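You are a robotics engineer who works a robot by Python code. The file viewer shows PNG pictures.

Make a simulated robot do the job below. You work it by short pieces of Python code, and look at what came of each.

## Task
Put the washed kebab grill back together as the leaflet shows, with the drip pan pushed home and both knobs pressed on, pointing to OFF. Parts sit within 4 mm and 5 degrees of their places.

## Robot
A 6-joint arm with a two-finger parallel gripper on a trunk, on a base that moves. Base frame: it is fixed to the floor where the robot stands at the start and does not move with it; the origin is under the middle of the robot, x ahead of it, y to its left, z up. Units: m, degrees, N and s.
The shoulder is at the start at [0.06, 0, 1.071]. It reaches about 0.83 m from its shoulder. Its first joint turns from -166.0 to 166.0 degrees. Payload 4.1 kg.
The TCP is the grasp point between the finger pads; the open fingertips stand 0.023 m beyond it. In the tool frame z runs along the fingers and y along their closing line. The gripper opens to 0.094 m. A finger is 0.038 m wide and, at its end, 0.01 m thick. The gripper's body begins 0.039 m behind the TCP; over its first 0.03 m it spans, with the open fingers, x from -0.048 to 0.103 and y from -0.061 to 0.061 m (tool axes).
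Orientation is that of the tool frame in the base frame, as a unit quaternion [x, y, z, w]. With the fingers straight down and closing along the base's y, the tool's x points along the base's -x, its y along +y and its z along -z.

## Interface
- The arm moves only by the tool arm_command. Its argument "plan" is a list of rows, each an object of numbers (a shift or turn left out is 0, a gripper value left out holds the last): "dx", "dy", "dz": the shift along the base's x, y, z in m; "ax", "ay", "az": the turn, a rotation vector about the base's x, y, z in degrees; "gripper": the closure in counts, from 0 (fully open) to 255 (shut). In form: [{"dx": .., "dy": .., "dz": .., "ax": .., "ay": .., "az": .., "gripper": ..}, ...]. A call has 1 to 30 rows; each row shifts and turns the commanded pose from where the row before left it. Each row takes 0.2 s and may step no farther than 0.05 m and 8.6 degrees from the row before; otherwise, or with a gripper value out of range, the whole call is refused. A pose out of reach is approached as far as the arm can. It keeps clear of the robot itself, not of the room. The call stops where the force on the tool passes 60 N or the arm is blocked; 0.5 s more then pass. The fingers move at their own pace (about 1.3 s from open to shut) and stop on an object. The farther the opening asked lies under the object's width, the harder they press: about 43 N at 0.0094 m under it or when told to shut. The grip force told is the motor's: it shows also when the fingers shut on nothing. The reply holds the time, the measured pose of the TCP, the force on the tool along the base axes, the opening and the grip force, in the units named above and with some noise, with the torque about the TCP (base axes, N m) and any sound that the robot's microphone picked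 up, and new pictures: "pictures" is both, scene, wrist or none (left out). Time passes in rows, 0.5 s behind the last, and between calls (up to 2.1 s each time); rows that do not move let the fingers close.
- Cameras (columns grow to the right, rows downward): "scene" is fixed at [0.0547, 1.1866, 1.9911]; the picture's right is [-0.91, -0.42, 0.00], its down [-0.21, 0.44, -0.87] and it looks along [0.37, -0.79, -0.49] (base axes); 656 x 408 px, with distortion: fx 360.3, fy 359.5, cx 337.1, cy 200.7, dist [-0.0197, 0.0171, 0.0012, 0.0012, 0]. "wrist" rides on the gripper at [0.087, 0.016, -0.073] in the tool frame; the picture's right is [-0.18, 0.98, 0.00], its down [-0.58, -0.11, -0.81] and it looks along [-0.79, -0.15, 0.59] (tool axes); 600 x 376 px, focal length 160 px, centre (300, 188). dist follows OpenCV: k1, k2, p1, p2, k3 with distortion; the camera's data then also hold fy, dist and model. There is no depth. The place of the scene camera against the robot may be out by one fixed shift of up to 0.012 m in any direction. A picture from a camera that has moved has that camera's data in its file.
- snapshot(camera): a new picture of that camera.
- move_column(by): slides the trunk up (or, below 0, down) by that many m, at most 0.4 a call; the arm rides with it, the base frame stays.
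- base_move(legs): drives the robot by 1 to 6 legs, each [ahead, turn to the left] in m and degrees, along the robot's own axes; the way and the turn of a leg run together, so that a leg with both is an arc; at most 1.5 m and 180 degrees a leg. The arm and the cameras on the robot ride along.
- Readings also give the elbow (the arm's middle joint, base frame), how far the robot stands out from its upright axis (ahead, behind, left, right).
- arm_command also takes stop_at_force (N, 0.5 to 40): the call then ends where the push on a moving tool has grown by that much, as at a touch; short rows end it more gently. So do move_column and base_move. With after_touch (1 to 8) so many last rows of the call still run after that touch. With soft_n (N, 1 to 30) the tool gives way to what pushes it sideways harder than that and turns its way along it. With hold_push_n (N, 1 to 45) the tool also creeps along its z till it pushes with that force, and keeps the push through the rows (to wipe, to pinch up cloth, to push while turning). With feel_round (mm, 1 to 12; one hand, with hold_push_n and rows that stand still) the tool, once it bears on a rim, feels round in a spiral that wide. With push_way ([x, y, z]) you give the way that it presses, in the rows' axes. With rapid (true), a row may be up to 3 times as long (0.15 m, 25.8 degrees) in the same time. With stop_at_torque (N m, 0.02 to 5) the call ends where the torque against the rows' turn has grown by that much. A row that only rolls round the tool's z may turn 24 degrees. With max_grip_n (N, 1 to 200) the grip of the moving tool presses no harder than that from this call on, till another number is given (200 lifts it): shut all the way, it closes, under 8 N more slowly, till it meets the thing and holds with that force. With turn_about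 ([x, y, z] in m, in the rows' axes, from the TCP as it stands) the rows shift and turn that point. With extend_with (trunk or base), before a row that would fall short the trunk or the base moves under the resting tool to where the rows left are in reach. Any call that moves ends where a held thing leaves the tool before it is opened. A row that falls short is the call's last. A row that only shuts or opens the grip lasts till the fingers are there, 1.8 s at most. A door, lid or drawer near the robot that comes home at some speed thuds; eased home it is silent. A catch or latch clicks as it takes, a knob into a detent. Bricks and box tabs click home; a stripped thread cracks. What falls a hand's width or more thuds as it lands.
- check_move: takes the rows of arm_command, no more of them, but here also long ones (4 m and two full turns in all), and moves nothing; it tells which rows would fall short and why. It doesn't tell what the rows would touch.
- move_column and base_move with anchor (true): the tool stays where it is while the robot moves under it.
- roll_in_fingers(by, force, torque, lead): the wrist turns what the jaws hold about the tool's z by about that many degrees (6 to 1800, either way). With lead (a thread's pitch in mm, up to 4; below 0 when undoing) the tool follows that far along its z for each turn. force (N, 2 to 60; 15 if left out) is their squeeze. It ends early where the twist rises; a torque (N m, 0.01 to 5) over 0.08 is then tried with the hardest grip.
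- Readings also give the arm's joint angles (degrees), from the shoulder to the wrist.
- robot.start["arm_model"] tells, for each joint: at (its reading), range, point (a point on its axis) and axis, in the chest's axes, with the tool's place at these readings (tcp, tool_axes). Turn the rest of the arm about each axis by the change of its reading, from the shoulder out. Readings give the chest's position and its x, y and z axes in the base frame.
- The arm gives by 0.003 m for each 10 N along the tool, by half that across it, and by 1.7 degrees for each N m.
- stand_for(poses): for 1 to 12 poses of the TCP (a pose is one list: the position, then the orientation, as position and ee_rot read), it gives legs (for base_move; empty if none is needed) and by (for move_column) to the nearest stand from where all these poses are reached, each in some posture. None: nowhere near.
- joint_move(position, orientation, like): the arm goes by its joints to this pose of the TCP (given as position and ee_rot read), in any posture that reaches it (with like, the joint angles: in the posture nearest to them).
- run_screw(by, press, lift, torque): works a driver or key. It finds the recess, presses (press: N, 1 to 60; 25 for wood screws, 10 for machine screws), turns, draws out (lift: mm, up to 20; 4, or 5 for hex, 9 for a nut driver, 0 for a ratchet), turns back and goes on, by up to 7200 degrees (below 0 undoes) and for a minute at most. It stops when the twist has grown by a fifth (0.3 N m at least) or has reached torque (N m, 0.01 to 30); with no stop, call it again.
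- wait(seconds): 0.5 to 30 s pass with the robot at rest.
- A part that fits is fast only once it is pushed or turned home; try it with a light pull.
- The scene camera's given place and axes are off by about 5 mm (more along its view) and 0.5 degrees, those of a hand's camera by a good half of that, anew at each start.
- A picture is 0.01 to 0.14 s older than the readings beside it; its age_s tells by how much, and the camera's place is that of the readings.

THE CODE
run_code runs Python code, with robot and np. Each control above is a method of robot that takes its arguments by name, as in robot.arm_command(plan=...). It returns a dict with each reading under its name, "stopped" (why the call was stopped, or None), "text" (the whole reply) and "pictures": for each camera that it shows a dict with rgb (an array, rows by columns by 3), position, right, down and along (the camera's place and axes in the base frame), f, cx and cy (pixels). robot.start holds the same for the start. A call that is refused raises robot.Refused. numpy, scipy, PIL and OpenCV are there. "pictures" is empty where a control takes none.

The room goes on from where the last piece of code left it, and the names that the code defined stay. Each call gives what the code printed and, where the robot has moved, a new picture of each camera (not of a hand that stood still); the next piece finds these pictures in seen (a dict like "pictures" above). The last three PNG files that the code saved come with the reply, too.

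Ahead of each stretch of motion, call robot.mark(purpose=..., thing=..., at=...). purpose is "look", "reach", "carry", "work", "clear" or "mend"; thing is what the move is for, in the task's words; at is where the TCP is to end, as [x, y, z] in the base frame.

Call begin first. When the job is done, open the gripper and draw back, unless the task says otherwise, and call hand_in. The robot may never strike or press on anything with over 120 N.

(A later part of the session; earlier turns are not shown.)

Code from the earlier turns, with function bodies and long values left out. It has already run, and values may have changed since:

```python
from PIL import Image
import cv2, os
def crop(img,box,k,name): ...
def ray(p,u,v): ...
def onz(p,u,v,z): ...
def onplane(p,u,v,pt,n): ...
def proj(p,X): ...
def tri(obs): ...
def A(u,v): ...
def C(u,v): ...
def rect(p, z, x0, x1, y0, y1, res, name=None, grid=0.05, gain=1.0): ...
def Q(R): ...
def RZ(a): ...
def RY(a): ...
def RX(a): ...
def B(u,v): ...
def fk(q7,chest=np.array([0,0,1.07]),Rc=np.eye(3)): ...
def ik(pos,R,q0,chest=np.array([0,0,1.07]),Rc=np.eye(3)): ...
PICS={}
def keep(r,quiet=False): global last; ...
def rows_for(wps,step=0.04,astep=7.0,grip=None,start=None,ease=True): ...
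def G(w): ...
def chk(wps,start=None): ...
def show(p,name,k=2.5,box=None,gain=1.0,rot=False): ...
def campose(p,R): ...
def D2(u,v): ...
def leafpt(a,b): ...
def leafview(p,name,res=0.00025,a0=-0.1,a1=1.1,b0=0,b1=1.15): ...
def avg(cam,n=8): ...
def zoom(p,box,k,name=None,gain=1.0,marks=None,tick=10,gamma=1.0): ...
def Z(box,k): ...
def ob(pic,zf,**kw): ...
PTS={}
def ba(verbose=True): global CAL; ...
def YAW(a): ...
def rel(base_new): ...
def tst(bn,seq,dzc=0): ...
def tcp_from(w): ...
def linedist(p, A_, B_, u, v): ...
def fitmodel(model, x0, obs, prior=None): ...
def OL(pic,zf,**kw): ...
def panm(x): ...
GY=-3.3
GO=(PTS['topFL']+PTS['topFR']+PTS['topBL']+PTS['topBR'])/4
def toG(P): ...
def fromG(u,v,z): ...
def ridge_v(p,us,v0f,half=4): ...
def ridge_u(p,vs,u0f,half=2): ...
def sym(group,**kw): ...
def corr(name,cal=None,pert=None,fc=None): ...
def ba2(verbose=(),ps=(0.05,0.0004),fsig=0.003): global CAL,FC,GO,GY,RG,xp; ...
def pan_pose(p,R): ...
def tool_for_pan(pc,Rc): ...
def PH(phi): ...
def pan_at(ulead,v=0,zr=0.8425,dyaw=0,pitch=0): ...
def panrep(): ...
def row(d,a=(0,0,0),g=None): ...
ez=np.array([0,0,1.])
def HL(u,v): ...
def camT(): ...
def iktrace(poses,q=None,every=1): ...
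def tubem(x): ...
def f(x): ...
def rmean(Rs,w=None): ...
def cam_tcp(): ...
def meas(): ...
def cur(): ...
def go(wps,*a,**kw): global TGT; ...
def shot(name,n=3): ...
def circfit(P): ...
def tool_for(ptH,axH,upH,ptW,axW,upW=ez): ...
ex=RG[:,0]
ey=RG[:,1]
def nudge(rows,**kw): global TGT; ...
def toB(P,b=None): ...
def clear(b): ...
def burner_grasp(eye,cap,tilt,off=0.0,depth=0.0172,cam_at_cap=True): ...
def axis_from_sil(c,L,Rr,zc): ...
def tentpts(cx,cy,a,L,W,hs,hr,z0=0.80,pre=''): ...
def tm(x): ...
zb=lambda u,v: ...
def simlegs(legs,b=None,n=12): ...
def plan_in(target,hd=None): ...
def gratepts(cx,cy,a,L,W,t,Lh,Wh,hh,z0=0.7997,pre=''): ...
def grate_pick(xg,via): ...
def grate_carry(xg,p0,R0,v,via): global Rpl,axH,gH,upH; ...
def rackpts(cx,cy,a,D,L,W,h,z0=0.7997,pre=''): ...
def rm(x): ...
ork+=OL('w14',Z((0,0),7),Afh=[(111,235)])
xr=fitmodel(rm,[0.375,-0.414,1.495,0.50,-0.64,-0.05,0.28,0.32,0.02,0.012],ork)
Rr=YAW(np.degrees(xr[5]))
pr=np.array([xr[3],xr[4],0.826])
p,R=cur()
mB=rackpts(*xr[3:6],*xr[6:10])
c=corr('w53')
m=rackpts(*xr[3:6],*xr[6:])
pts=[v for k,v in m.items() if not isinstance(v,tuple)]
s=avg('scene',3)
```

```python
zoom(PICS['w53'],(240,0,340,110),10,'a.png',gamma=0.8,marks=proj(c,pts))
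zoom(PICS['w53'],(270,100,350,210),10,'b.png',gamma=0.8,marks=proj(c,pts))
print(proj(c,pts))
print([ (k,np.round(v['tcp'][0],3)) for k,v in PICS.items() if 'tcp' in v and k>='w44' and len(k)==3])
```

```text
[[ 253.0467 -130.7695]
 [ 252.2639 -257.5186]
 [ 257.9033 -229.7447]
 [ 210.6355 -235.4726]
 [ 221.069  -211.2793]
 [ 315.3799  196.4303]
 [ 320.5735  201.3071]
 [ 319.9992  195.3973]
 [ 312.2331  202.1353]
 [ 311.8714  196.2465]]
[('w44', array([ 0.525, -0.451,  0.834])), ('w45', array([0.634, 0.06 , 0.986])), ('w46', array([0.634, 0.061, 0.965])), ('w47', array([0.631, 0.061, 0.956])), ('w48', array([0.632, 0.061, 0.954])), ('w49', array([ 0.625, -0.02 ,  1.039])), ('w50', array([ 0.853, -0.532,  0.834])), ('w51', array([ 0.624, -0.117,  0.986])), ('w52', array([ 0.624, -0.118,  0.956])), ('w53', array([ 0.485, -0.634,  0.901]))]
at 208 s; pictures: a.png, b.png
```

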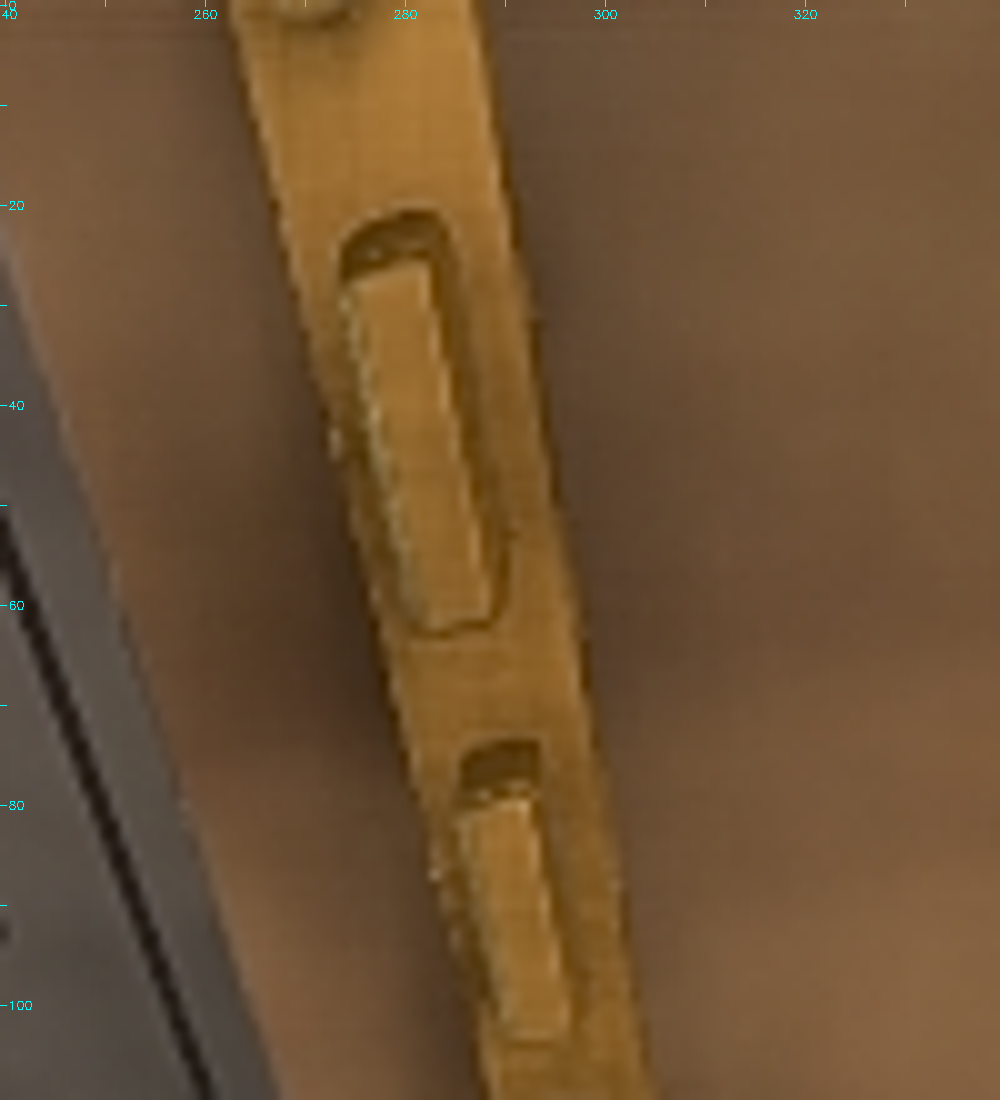

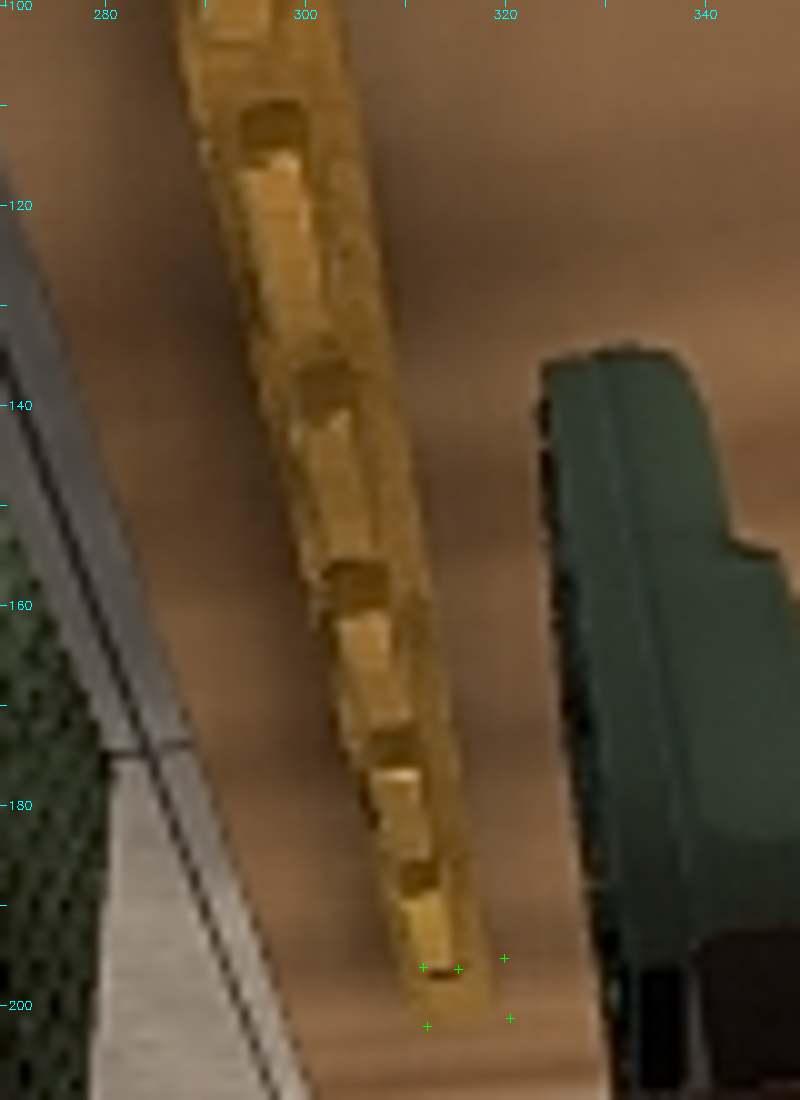

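```python
za=Z((240,0),10); zb=Z((270,100),10)
T={'1f':za(318,20),'2n':za(385,272),'2f':za(457,626),'3n':za(492,805),'3f':za(537,1040),'4n':zb(270,155),'5n':zb(325,415),'6n':zb(365,612),'7n':zb(398,770),'8n':zb(422,897),'8f':zb(435,970)}
for zt in (0.817,0.820,0.823):
    print(zt,{k:np.round(onz(c,*v,zt)[:2],4).tolist() for k,v in T.items()})
B={'2nb':za(392,215),'3nb':za(500,742),'4nb':zb(272,103),'5nb':zb(328,362),'6nb':zb(357,562),'7nb':zb(393,732),'8nb':zb(418,862)}
print({k:np.round(onz(c,*v,0.8133)[:2],4).tolist() for k,v in B.items()})
E={'L0':za(237,20),'L1':za(335,400),'L2':za(468,1000),'R0':za(482,20),'R1':za(555,500),'R2':za(650,1080)}
print({k:np.round(onz(c,*v,0.8133)[:2],4).tolist() for k,v in E.items()})
print({k:np.round(onz(c,*v,0.7997)[:2],4).tolist() for k,v in E.items()})
print(c['position'])
print(onz(c,*zb(452,1022),0.8133))
```

```text
0.817 {'1f': [0.4044, -0.634], '2n': [0.4162, -0.6335], '2f': [0.4367, -0.6345], '3n': [0.4494, -0.6352], '3f': [0.4696, -0.6364], '4n': [0.4816, -0.636], '5n': [0.5144, -0.6371], '6n': [0.5471, -0.6385], '7n': [0.5807, -0.6398], '8n': [0.6144, -0.6415], '8f': [0.6373, -0.6428]}
0.82 {'1f': [0.4042, -0.6336], '2n': [0.4158, -0.6332], '2f': [0.4359, -0.6341], '3n': [0.4484, -0.6348], '3f': [0.4682, -0.6359], '4n': [0.48, -0.6356], '5n': [0.5121, -0.6367], '6n': [0.5442, -0.638], '7n': [0.5772, -0.6393], '8n': [0.6102, -0.641], '8f': [0.6326, -0.6422]}
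0.823 {'1f': [0.404, -0.6332], '2n': [0.4154, -0.6328], '2f': [0.4351, -0.6337], '3n': [0.4474, -0.6344], '3f': [0.4668, -0.6355], '4n': [0.4783, -0.6351], '5n': [0.5098, -0.6363], '6n': [0.5413, -0.6376], '7n': [0.5736, -0.6388], '8n': [0.606, -0.6404], '8f': [0.628, -0.6417]}
{'2nb': [0.4141, -0.6326], '3nb': [0.4463, -0.6337], '4nb': [0.4783, -0.635], '5nb': [0.5099, -0.6358], '6nb': [0.5414, -0.6384], '7nb': [0.5762, -0.6396], '8nb': [0.6094, -0.6412]}
{'L0': [0.4035, -0.6396], 'L1': [0.4224, -0.6398], 'L2': [0.4662, -0.6424], 'R0': [0.4069, -0.624], 'R1': [0.4316, -0.6252], 'R2': [0.4777, -0.6268]}
{'L0': [0.4041, -0.6417], 'L1': [0.4247, -0.642], 'L2': [0.4723, -0.6448], 'R0': [0.4079, -0.6248], 'R1': [0.4347, -0.6261], 'R2': [0.4847, -0.6278]}
[ 0.3953 -0.6145  0.9735]
[ 0.6621 -0.643   0.8133]
at 208 s; pictures: none, as the robot has not moved
```

```python
pr=np.array([0.505,-0.636,0.8268]); Rr=YAW(-2.3)
robot.mark(purpose='reach',thing='skewer rack',at=pr.tolist())
r=go([(pr+[0,0,0.03],Rr),(pr+[0,0,0.012],Rr)],step=0.025)
r=go([(pr,Rr)],step=0.005,stop_at_force=4)
if not r['stopped']:
    r=nudge([row([0,0,0],g=255)])
    p,R=shot('w54'); print(p,R)
    zoom(PICS['w54'],(150,0,450,260),5,'a.png',gamma=0.8)
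```

```text
t 209.7 stop None p [ 0.5042 -0.6351  0.8373] F [-0.3, 0.6, -0.4] T [0.0, -0.03, 0.0] open 0.04 grip 0.0
   q [60.8, 50.6, 0.0, 113.1, 0.7, 16.4, -54.1] base [0.2206, -0.3173, 5.1] chest [0.2211, -0.3148, 1.1572]
   >> joints allow a turn about the tool's z of: [220.0, -120.0]
t 210.9 stop None p [ 0.5045 -0.6357  0.8265] F [0.3, 0.0, 0.3] T [-0.01, -0.01, 0.02] open 0.04 grip 0.0
   q [60.6, 52.5, 0.0, 111.9, -1.1, 15.7, -52.1] base [0.2206, -0.3173, 5.1] chest [0.2211, -0.3148, 1.1572]
   >> joints allow a turn about the tool's z of: [220.0, -120.0]
t 211.9 stop None p [ 0.5045 -0.6356  0.8264] F [0.4, 0.4, 0.8] T [-0.04, -0.08, 0.0] open 0.0155 grip 42.8
   q [60.6, 52.5, 0.0, 111.9, -1.1, 15.7, -52.1] base [0.2206, -0.3173, 5.1] chest [0.221, -0.3147, 1.1572]
   >> mean force: [-0.16, 0.2, -0.12] | joints allow a turn about the tool's z of: [220.0, -120.0]
[ 0.5046 -0.6362  0.8266] [[-0.9992  0.0409 -0.0041]
 [ 0.041   0.9992 -0.0014]
 [ 0.0041 -0.0016 -1.    ]]
at 212 s; pictures: scene, wrist, a.png
```

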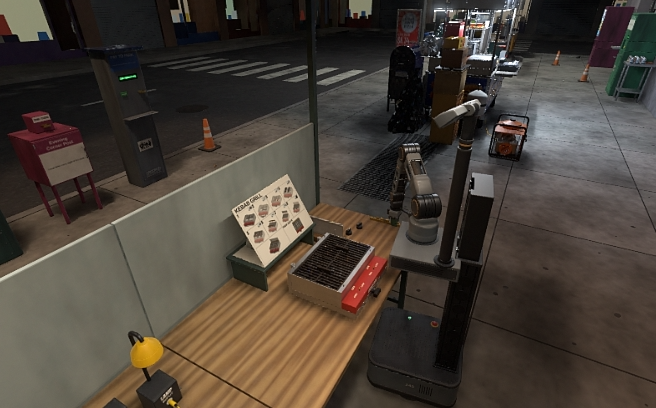

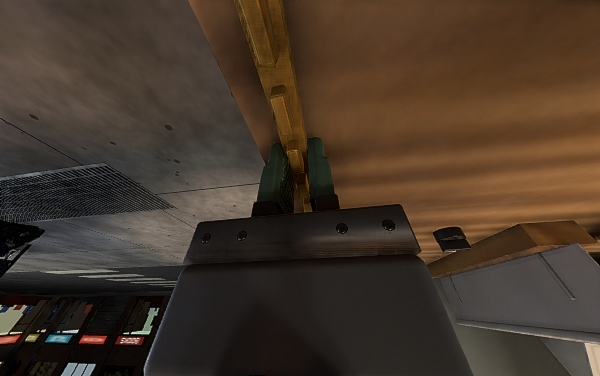

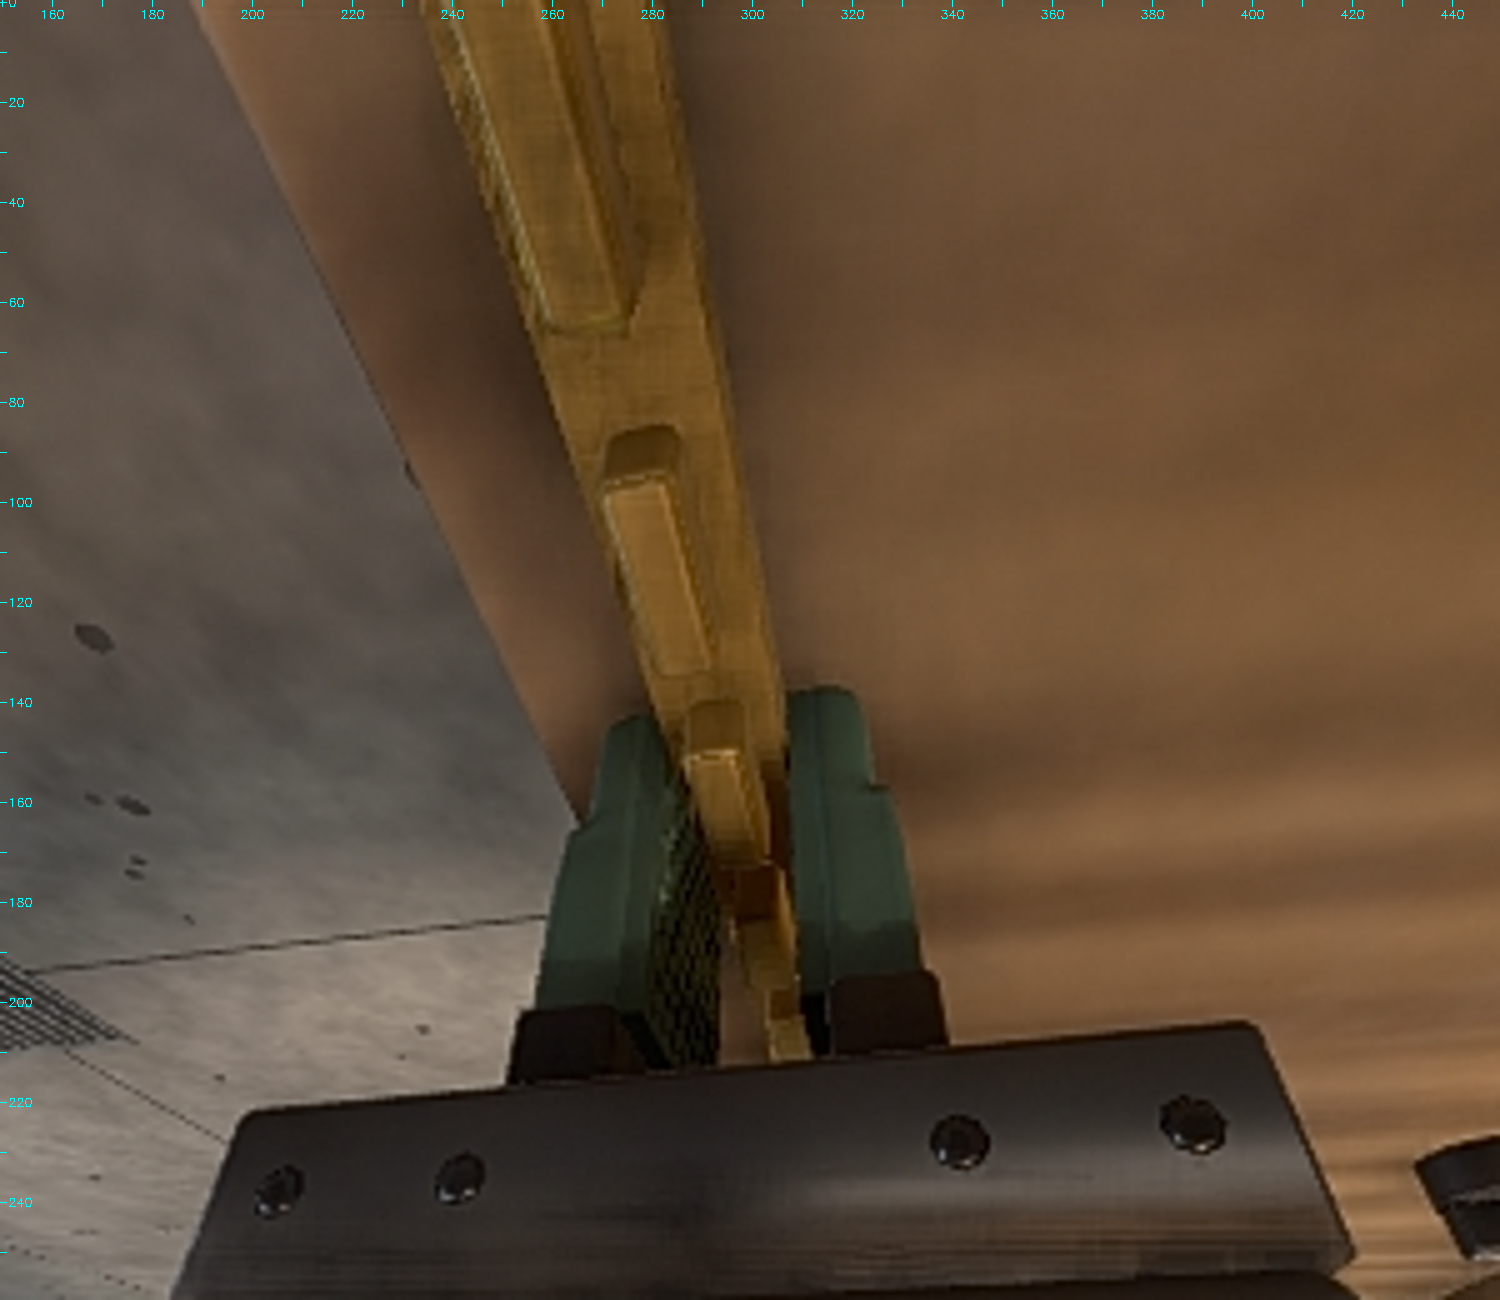

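```python
c54=corr('w54'); z5=Z((150,0),5)
T2={'2f':z5(585,324),'3n':z5(636,482),'3f':z5(688,672),'4n':z5(715,756),'4f':z5(744,866),'5n':z5(756,918)}
for k in ('2f','3n','3f','4n','5n'):
    print(k,tri([(c,*T[k]),(c54,*T2[k])]))
for zt in (0.820,0.822):
    print(zt,{k:np.round(onz(c54,*v,zt)[:2],4).tolist() for k,v in T2.items()})
E2={'L0':z5(424,10),'L1':z5(556,400),'L2':z5(652,690),'R0':z5(665,10),'R1':z5(728,400),'R2':z5(782,700)}
print({k:np.round(onz(c54,*v,0.8133)[:2],4).tolist() for k,v in E2.items()})
print(GO,GY,fromG(0.1272,0,0.935))
```

```text
2f (array([ 0.4334, -0.633 ,  0.8279]), array([0.0004, 0.0004]))
3n (array([ 0.4497, -0.6356,  0.8153]), array([0.0004, 0.0004]))
3f (array([ 0.4683, -0.6358,  0.82  ]), array([0.0001, 0.0001]))
4n (array([ 0.478 , -0.635 ,  0.8236]), array([0., 0.]))
5n (array([ 0.5076, -0.6361,  0.8259]), array([0.0003, 0.0003]))
0.82 {'2f': [0.4349, -0.6347], '3n': [0.4474, -0.6347], '3f': [0.4683, -0.6357], '4n': [0.481, -0.6359], '4f': [0.5022, -0.637], '5n': [0.5148, -0.638]}
0.822 {'2f': [0.4344, -0.6342], '3n': [0.4466, -0.6342], '3f': [0.467, -0.6353], '4n': [0.4793, -0.6354], '4f': [0.5, -0.6365], '5n': [0.5123, -0.6374]}
{'L0': [0.4171, -0.6403], 'L1': [0.4415, -0.6411], 'L2': [0.4744, -0.6425], 'R0': [0.4207, -0.6238], 'R1': [0.445, -0.6253], 'R2': [0.4795, -0.6267]}
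[ 0.6285 -0.0283  0.    ] -3.237457580914005 [ 0.7555 -0.0354  0.935 ]
at 212 s; pictures: none, as the robot has not moved
```

```python
p,R=PICS['w54']['tcp']
rkH=R.T@(np.array([0.505,-0.6359,0.7997])-p); axH=R.T@(RZ(-2.32)@[1,0,0]); upH=R.T@ez
print(rkH,axH,upH)
pt,Rt=tool_for(rkH,axH,upH,fromG(0.1272,0,0.935),ey); print(pt,Rt)
robot.mark(purpose='carry',thing='skewer rack',at=pt.tolist())
Rmid=RZ(-45)@Rt
pin=pt-0.03*ex-0.085*ey+[0,0,0.036]
r=go([(p+[0,0,0.05],R),(np.array([0.55,-0.56,0.975]),RZ(12)@R),(np.array([0.66,-0.33,1.01]),RZ(-32)@Rt),(pin,Rt)],step=0.04,astep=6.5)
p,R=shot('w55')
cc=corr('w55')
mk=[fromG(0.1272,-0.14,0.946),fromG(0.1272,-0.14,0.935),fromG(0.1471,-0.12,0.935),fromG(0.1471,0.12,0.935),fromG(0.1272,0.14,0.946)]+[fromG(u,v,0.935) for u in (0.118,0.1365) for v in (-0.16,-0.11,-0.08,-0.04,0)]
zoom(PICS['w55'],(130,0,430,230),6,'a.png',gamma=0.8,marks=proj(cc,mk))
```

```text
[-0.0005  0.0003  0.0269] [-1.      0.0005 -0.0041] [ 0.0041 -0.0016 -1.    ]
[ 0.7557 -0.0358  0.9619] [[-0.0569 -0.9984  0.0014]
 [-0.9984  0.0569 -0.0041]
 [ 0.0041 -0.0016 -1.    ]]
t 216.2 stop None p [ 0.7226 -0.1185  0.9996] F [-0.3, 0.0, -2.9] T [0.0, -0.04, 0.03] open 0.0155 grip 43.3
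   q [-18.4, 36.6, 0.0, 97.6, -0.3, 46.0, -63.1] base [0.2206, -0.3173, 5.1] chest [0.2211, -0.3146, 1.1572]
   >> joints allow a turn about the tool's z of: [230.0, -110.0]
at 216 s; pictures: scene, wrist, a.png
```

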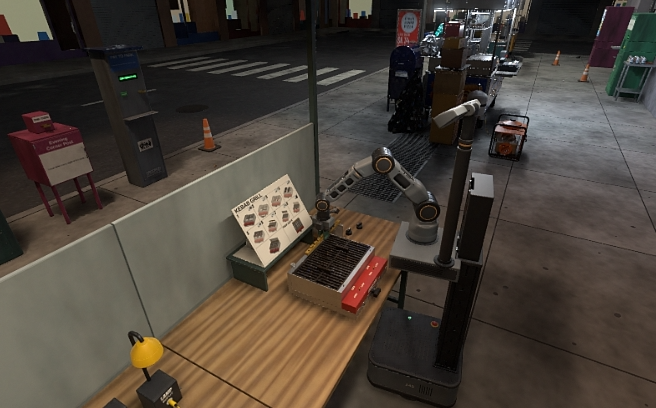

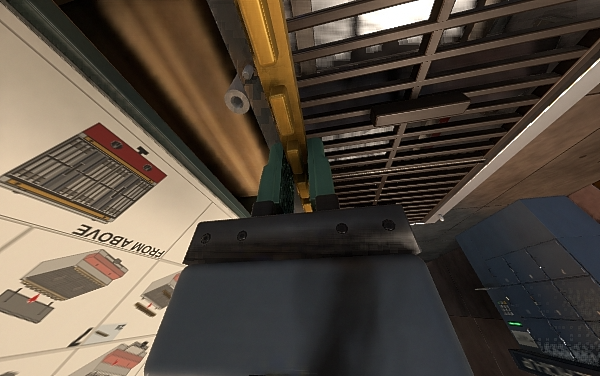

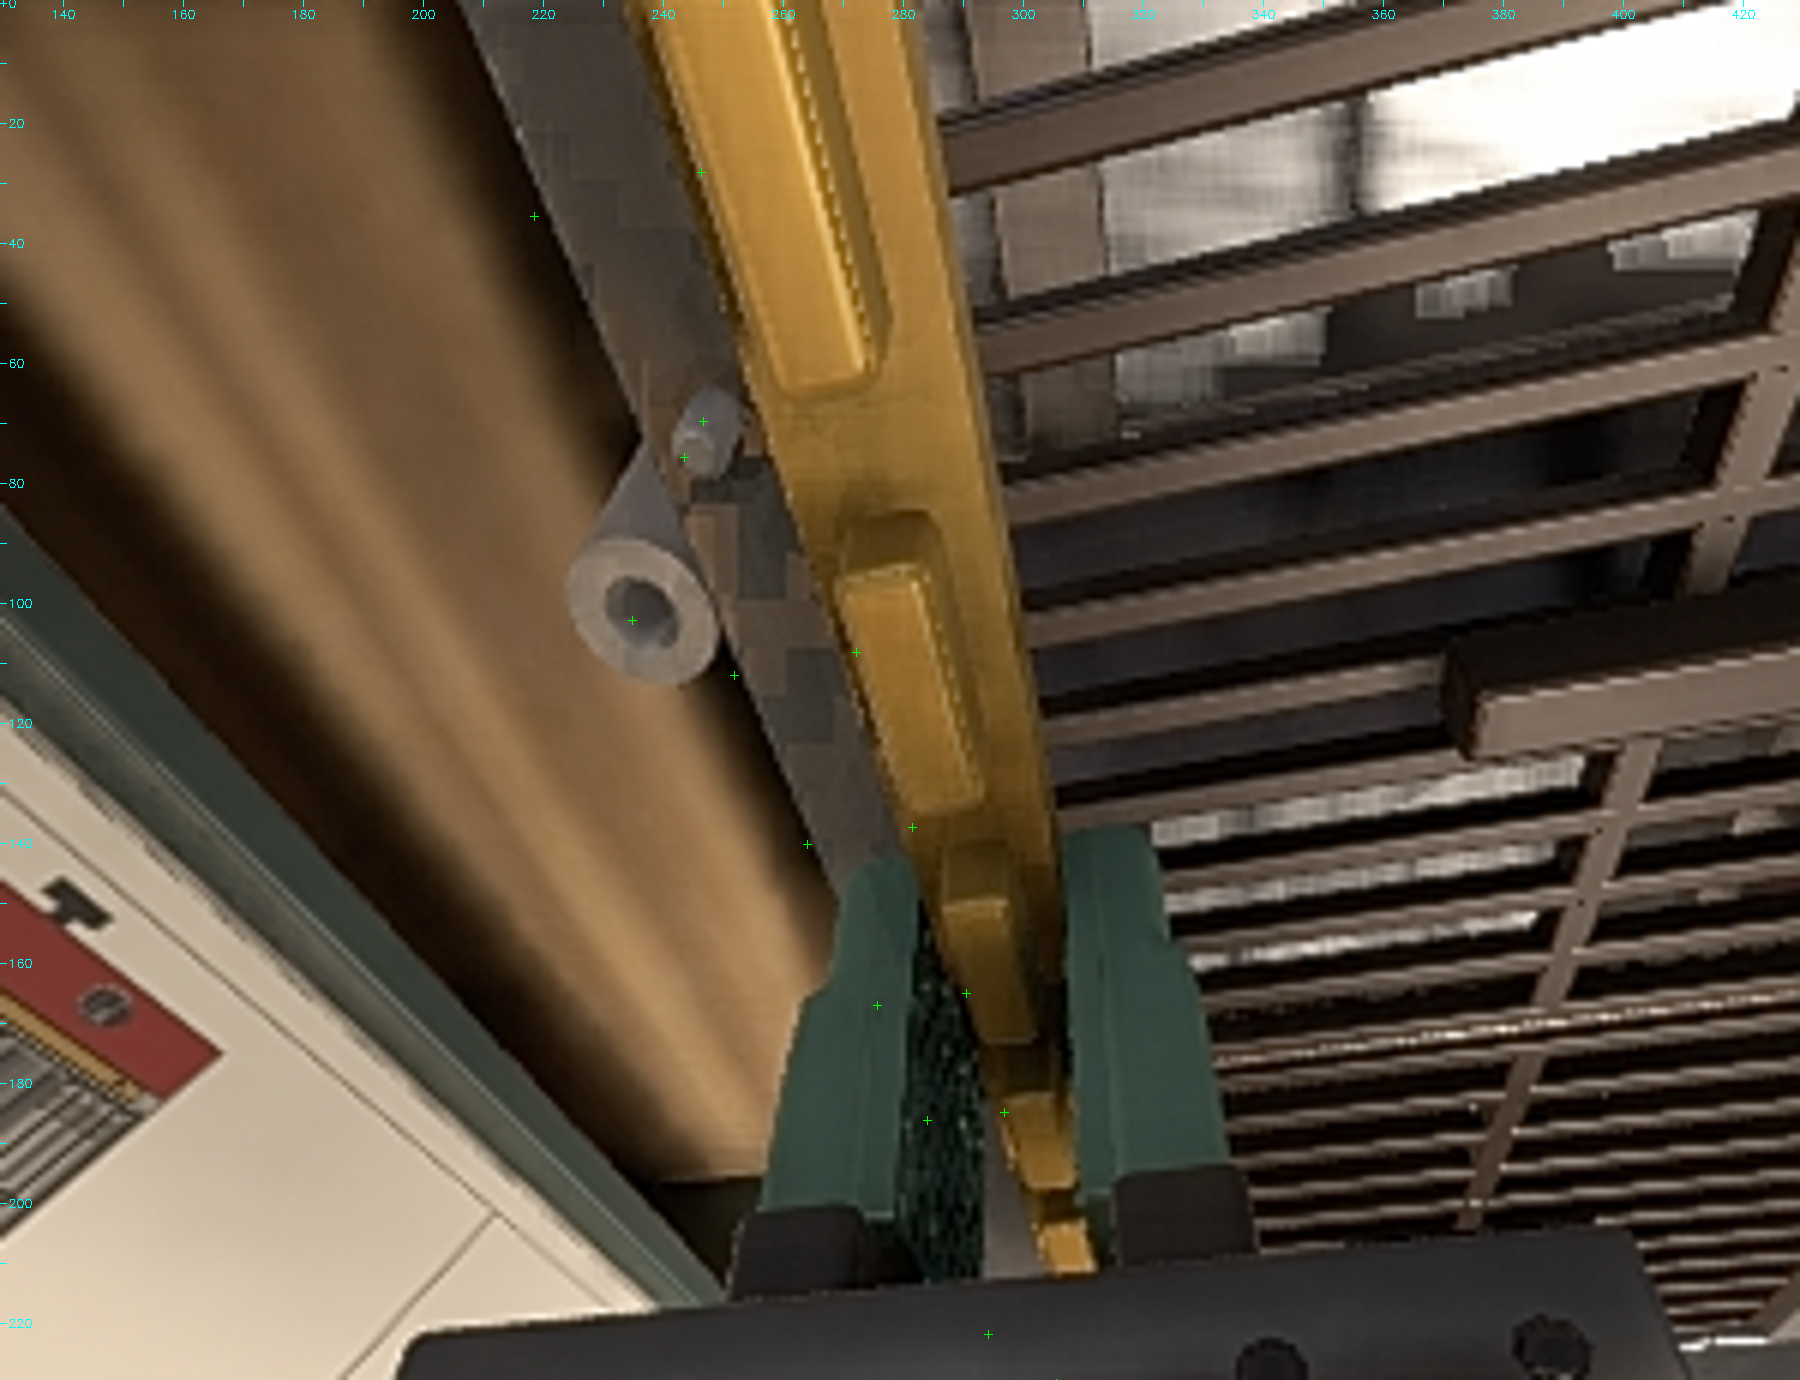

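```python
z6=Z((130,0),6)
print('peg top',toG(onz(cc,*z6(691,449),0.946)),'peg base',toG(onz(cc,*z6(714,417),0.935)))
print('sock',toG(onz(cc,*z6(641,613),0.935)))
for q in [(459,5),(545,212),(637,425),(757,700),(838,890)]: print('rim outer',toG(onz(cc,*z6(*q),0.935)))
mk=[fromG(-0.1272,0.14,0.946),fromG(-0.1272,0.14,0.935)]+[fromG(u,v,0.935) for u in (-0.118,-0.1365) for v in (-0.16,-0.11,-0.08,-0.04,0,0.05,0.1,0.18)]
zoom(PICS['w55'],(400,0,600,240),7,'a.png',gamma=0.8,marks=proj(cc,mk))
print(p,R, toG(p))
```

```text
peg top [ 0.1261 -0.1407  0.946 ] peg base [ 0.1257 -0.1402  0.935 ]
sock [ 0.1454 -0.1207  0.935 ]
rim outer [ 0.135  -0.1744  0.935 ]
rim outer [ 0.1352 -0.1601  0.935 ]
rim outer [ 0.1351 -0.1411  0.935 ]
rim outer [ 0.1347 -0.1059  0.935 ]
rim outer [ 0.1346 -0.0697  0.935 ]
[ 0.722  -0.1191  0.9987] [[-0.056  -0.9984 -0.0001]
 [-0.9984  0.056  -0.0046]
 [ 0.0046 -0.0002 -1.    ]] [ 0.0985 -0.0854  0.9987]
at 216 s; pictures: a.png
```

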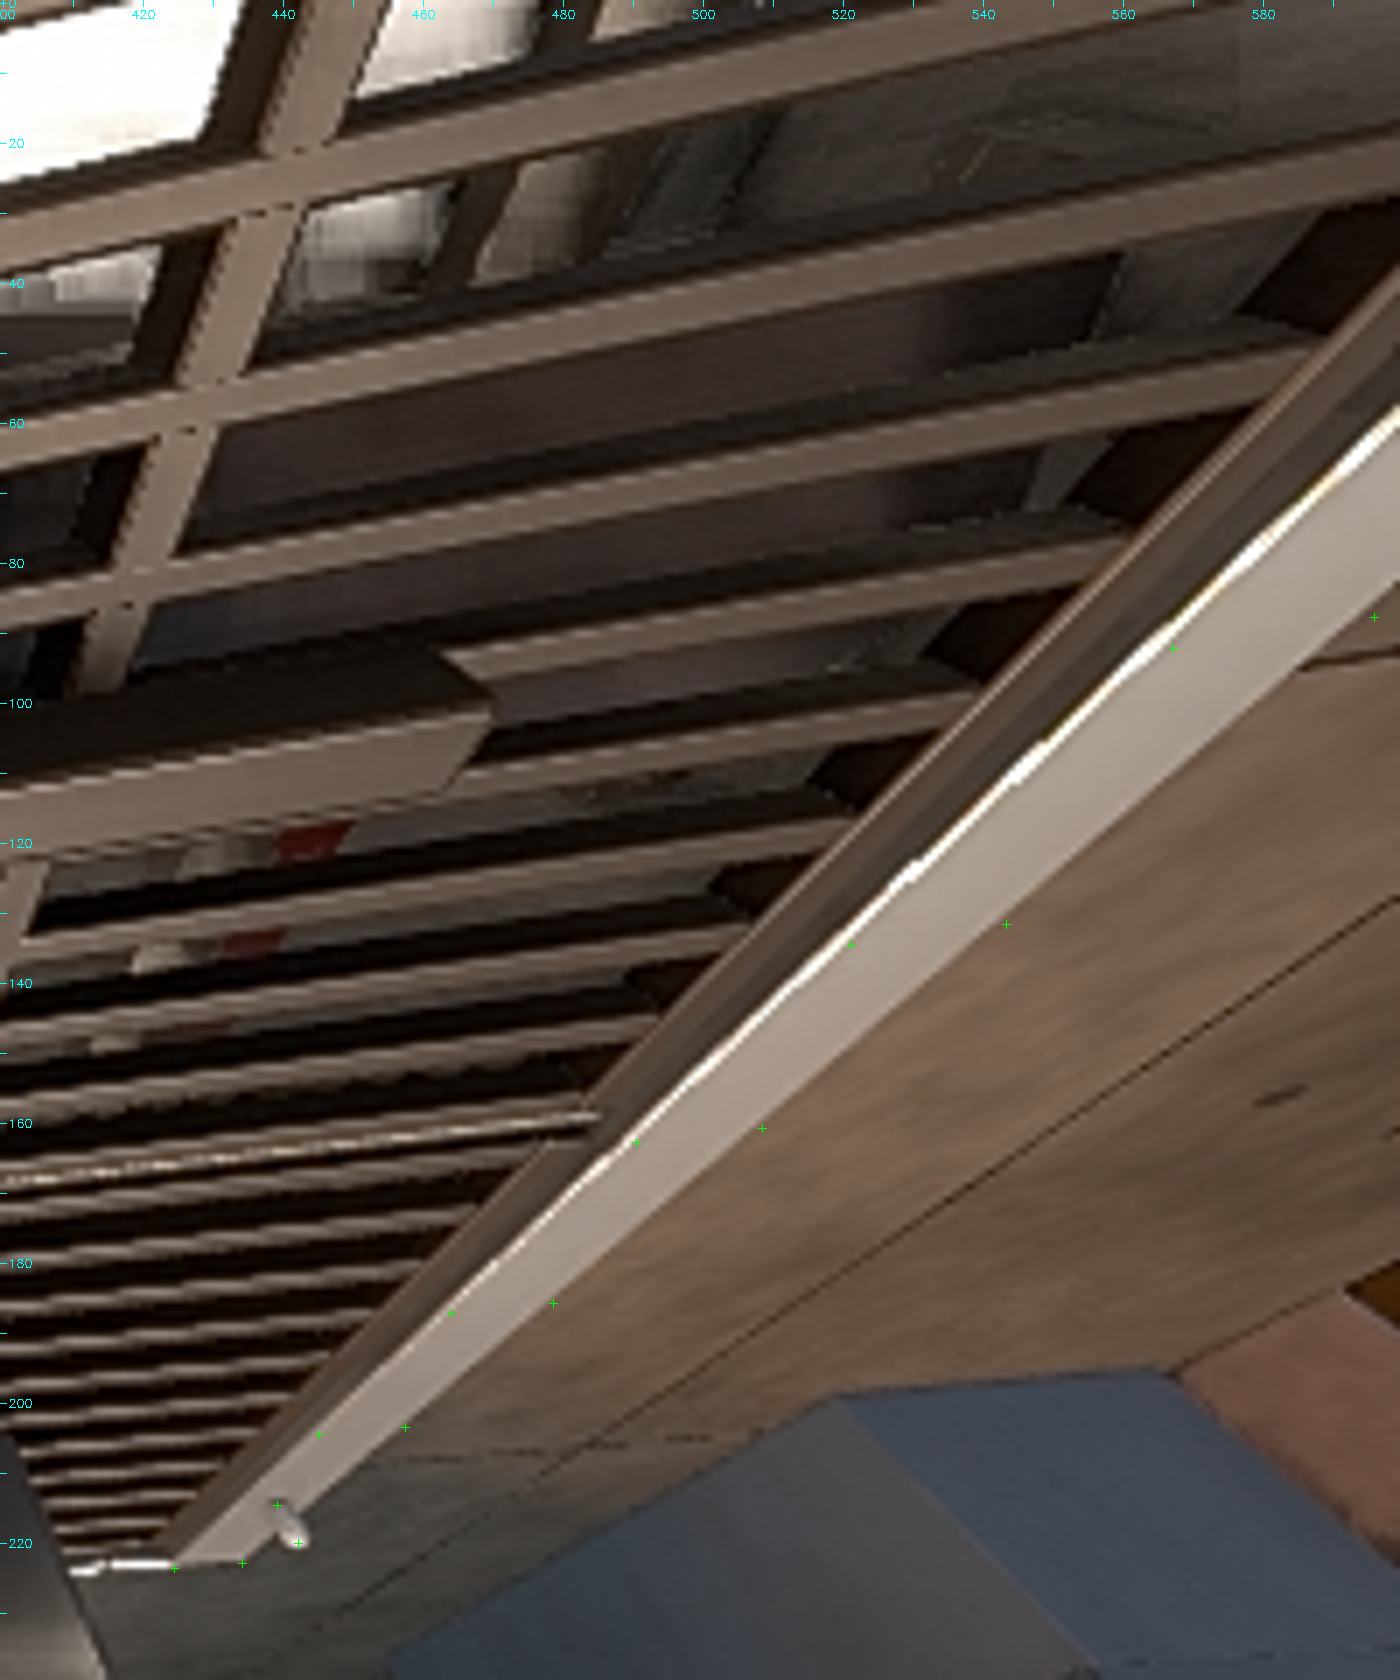

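```python
p,R=PICS['w55']['tcp']
tgt=p+0.0278*ex+0.0844*ey; tgt[2]=pt[2]
r=go([(p+0.02*ex+0.06*ey+[0,0,-0.006],Rt),(tgt+[0,0,0.017],Rt)],step=0.025)
p,R=shot('w56'); cc=corr('w56'); print(toG(p),toG(tgt))
mk=[fromG(-0.1272,0.14,0.946)]+[fromG(u-0.0013,v,0.935) for u in (0.118,0.1365) for v in (-0.085,-0.07,-0.05,-0.03)]
zoom(PICS['w56'],(180,0,380,200),7,'a.png',gamma=0.8,marks=proj(cc,mk))
```

```text
t 217.5 stop None p [ 0.7517 -0.0344  0.9775] F [0.1, -0.7, -2.3] T [-0.02, 0.03, -0.04] open 0.0155 grip 43.1
   q [-25.2, 48.9, 0.0, 79.3, -0.2, 52.0, -56.2] base [0.2206, -0.3173, 5.1] chest [0.2213, -0.3143, 1.1572]
   >> joints allow a turn about the tool's z of: [220.0, -110.0]
[ 0.1251 -0.0002  0.9782] [ 0.1263 -0.001   0.9619]
at 218 s; pictures: scene, wrist, a.png
```

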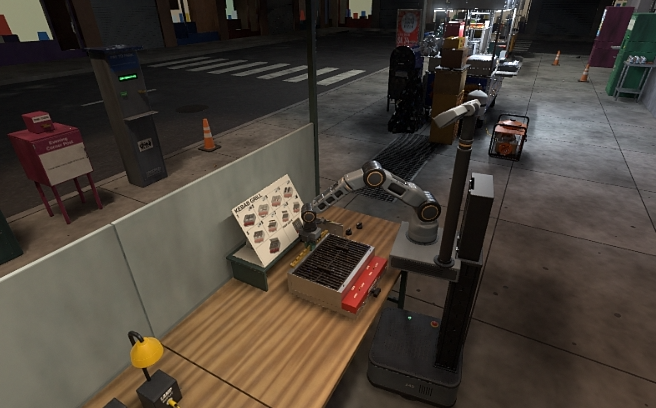

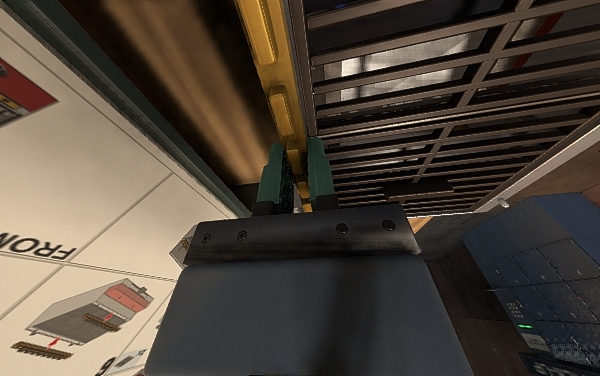

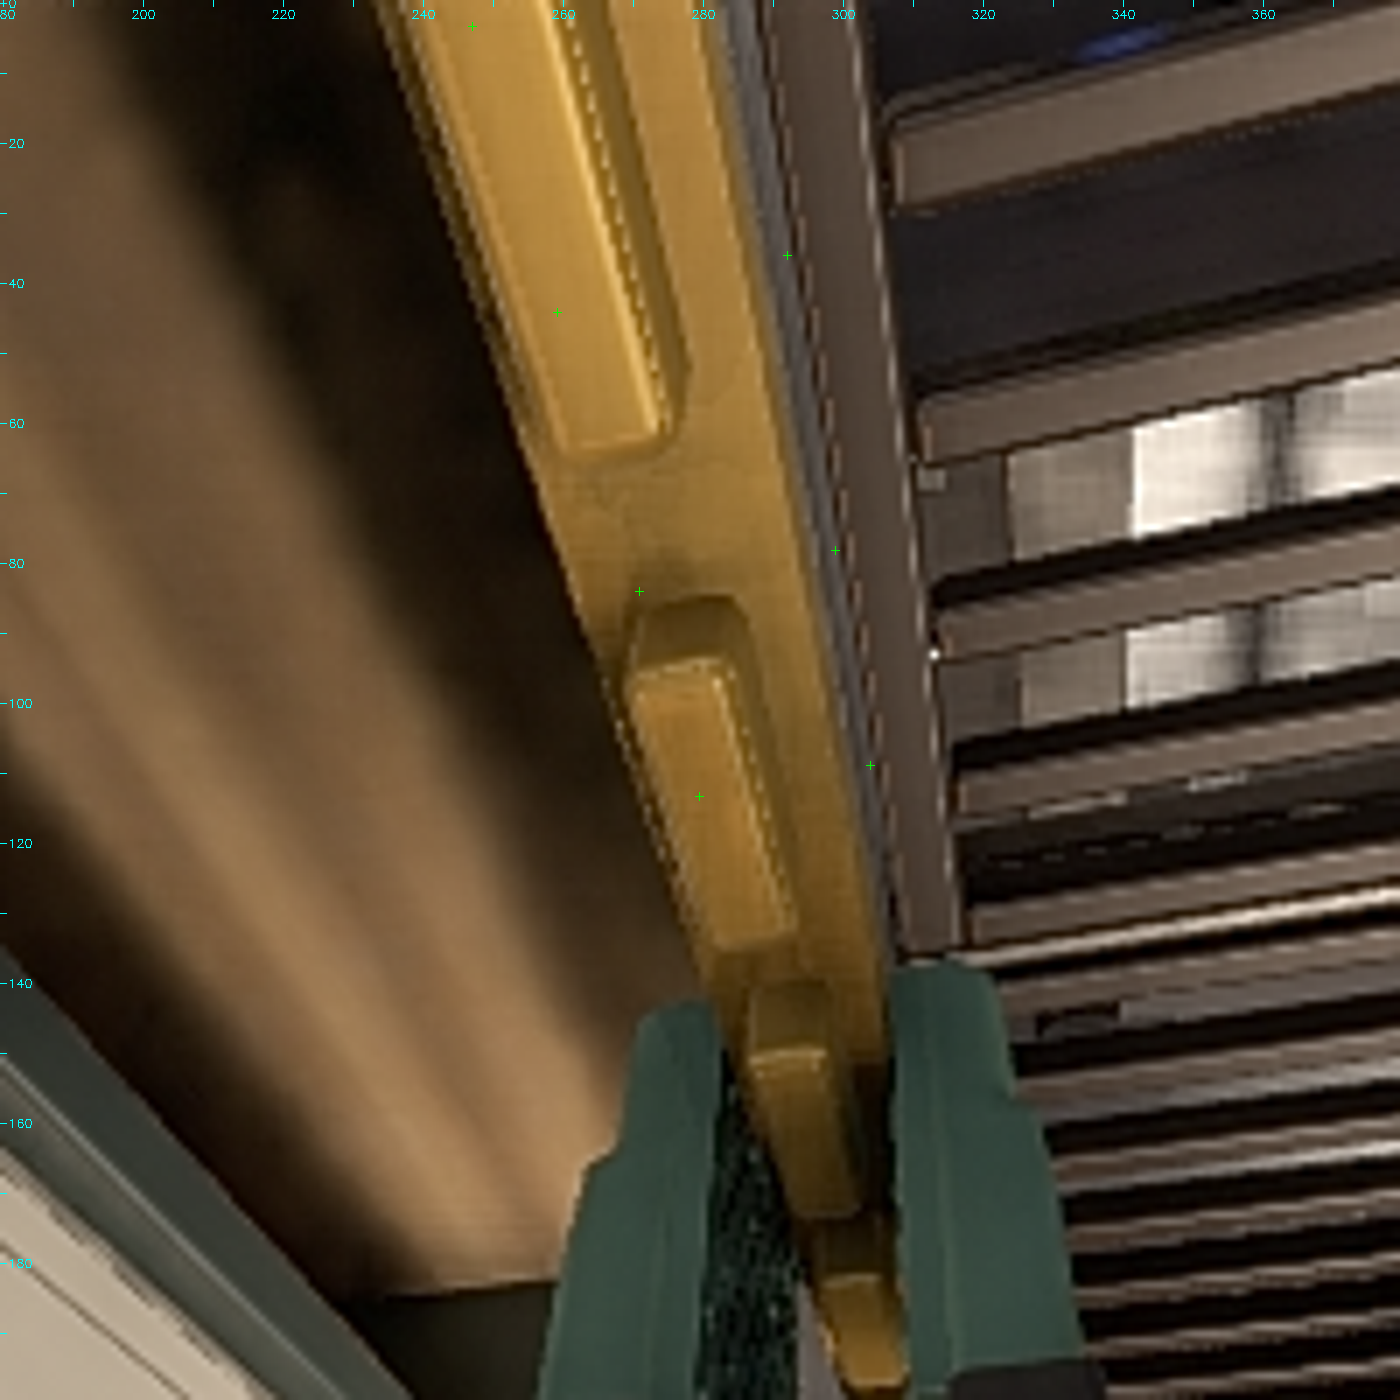

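```python
def rectify(cam,z,u0,u1,v0,v1,res=0.00025,frame=True):
    us=np.arange(u0,u1,res); vs=np.arange(v0,v1,res)
    U,V=np.meshgrid(us,vs); X=GO[None]+U.ravel()[:,None]*ex+V.ravel()[:,None]*ey; X[:,2]=z
    q=proj(cam,X).astype(np.float32)
    return cv2.remap(np.asarray(cam['rgb']).astype(np.float32),q[:,0].reshape(U.shape),q[:,1].reshape(U.shape),cv2.INTER_CUBIC),us,vs
ims=[]
for n in ('w55','w56'):
    im,us,vs=rectify(corr(n),0.929,-0.02,0.15,-0.10,0.03)
    im=(np.clip(im/255,0,1)**0.7*255).astype(np.uint8).copy()
    for u in np.arange(-0.02,0.15,0.01): cv2.line(im,(int((u+0.02)/0.00025),0),(int((u+0.02)/0.00025),12),(0,255,255),1); cv2.putText(im,'%d'%round(u*1000),(int((u+0.02)/0.00025)-8,25),0,0.35,(0,255,255),1)
    ims.append(im)
Image.fromarray(np.hstack(ims)).save('a.png')
ps=[]
for i in range(6):
    w=robot.snapshot(camera='wrist')['pictures']['wrist']; ps.append(toG(tcp_from(w)[0]))
print(np.array(ps))
```

```text
[[0.1246 0.0004 0.9775]
 [0.1246 0.0004 0.9775]
 [0.1246 0.0004 0.9775]
 [0.1246 0.0004 0.9775]
 [0.1246 0.0004 0.9775]
 [0.1246 0.0004 0.9775]]
at 218 s; pictures: a.png
```

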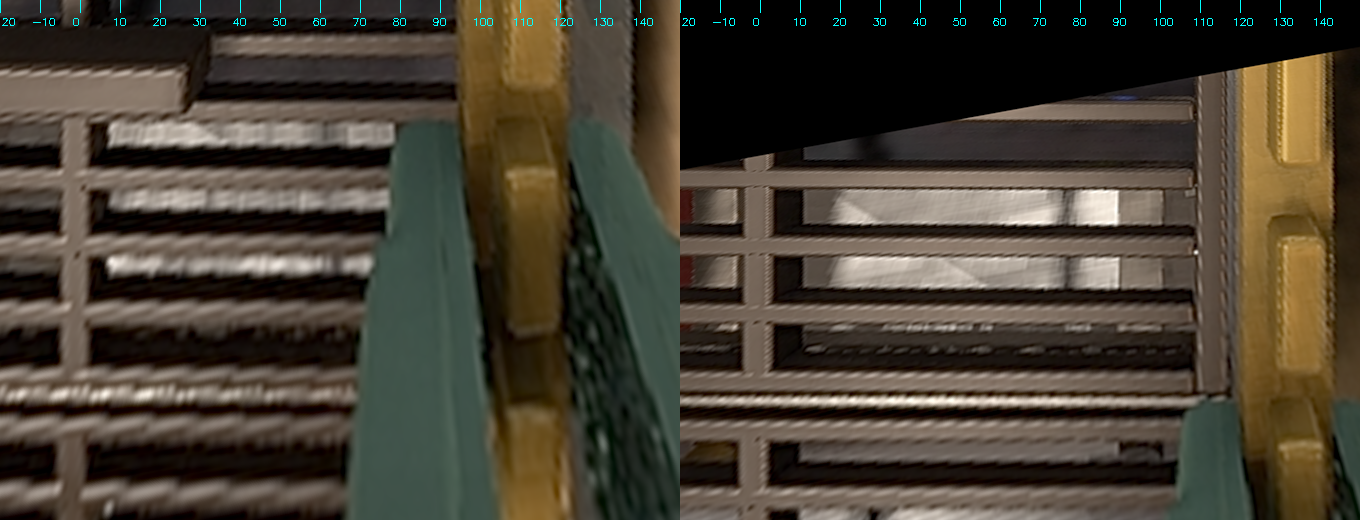

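```python
d=0.0016*ex-0.0005*ey
rows=[row(d+[0,0,-0.002])]+[row([0,0,-0.002])]*9
r=nudge(rows,stop_at_force=4)
p,R=shot('w57'); print(toG(p), 'rack bottom',(p+R@rkH)[2])
cc=corr('w57')
zoom(PICS['w57'],(180,0,380,200),7,'a.png',gamma=0.8)
```

```text
t 219.0 stop stopped in row 5: the force on the tool changed by as much as was asked; the commanded pose now lies on the row's line, as far along as the tool got p [ 0.7559 -0.0339  0.9734] F [0.8, 3.9, -3.2] T [0.07, -0.01, -0.03] open 0.0155 grip 42.5
   q [-25.0, 49.8, 0.0, 78.6, -0.1, 51.7, -56.6] base [0.2206, -0.3173, 5.1] chest [0.2228, -0.3147, 1.1577]
   >> joints allow a turn about the tool's z of: [230.0, -110.0] | stopped in row 5: the force on the tool changed by as much as was asked; the commanded pose now lies on the row's line, as far along as the tool got
[0.127  0.0007 0.9731] rack bottom 0.9462799607573887
at 219 s; pictures: scene, wrist, a.png
```

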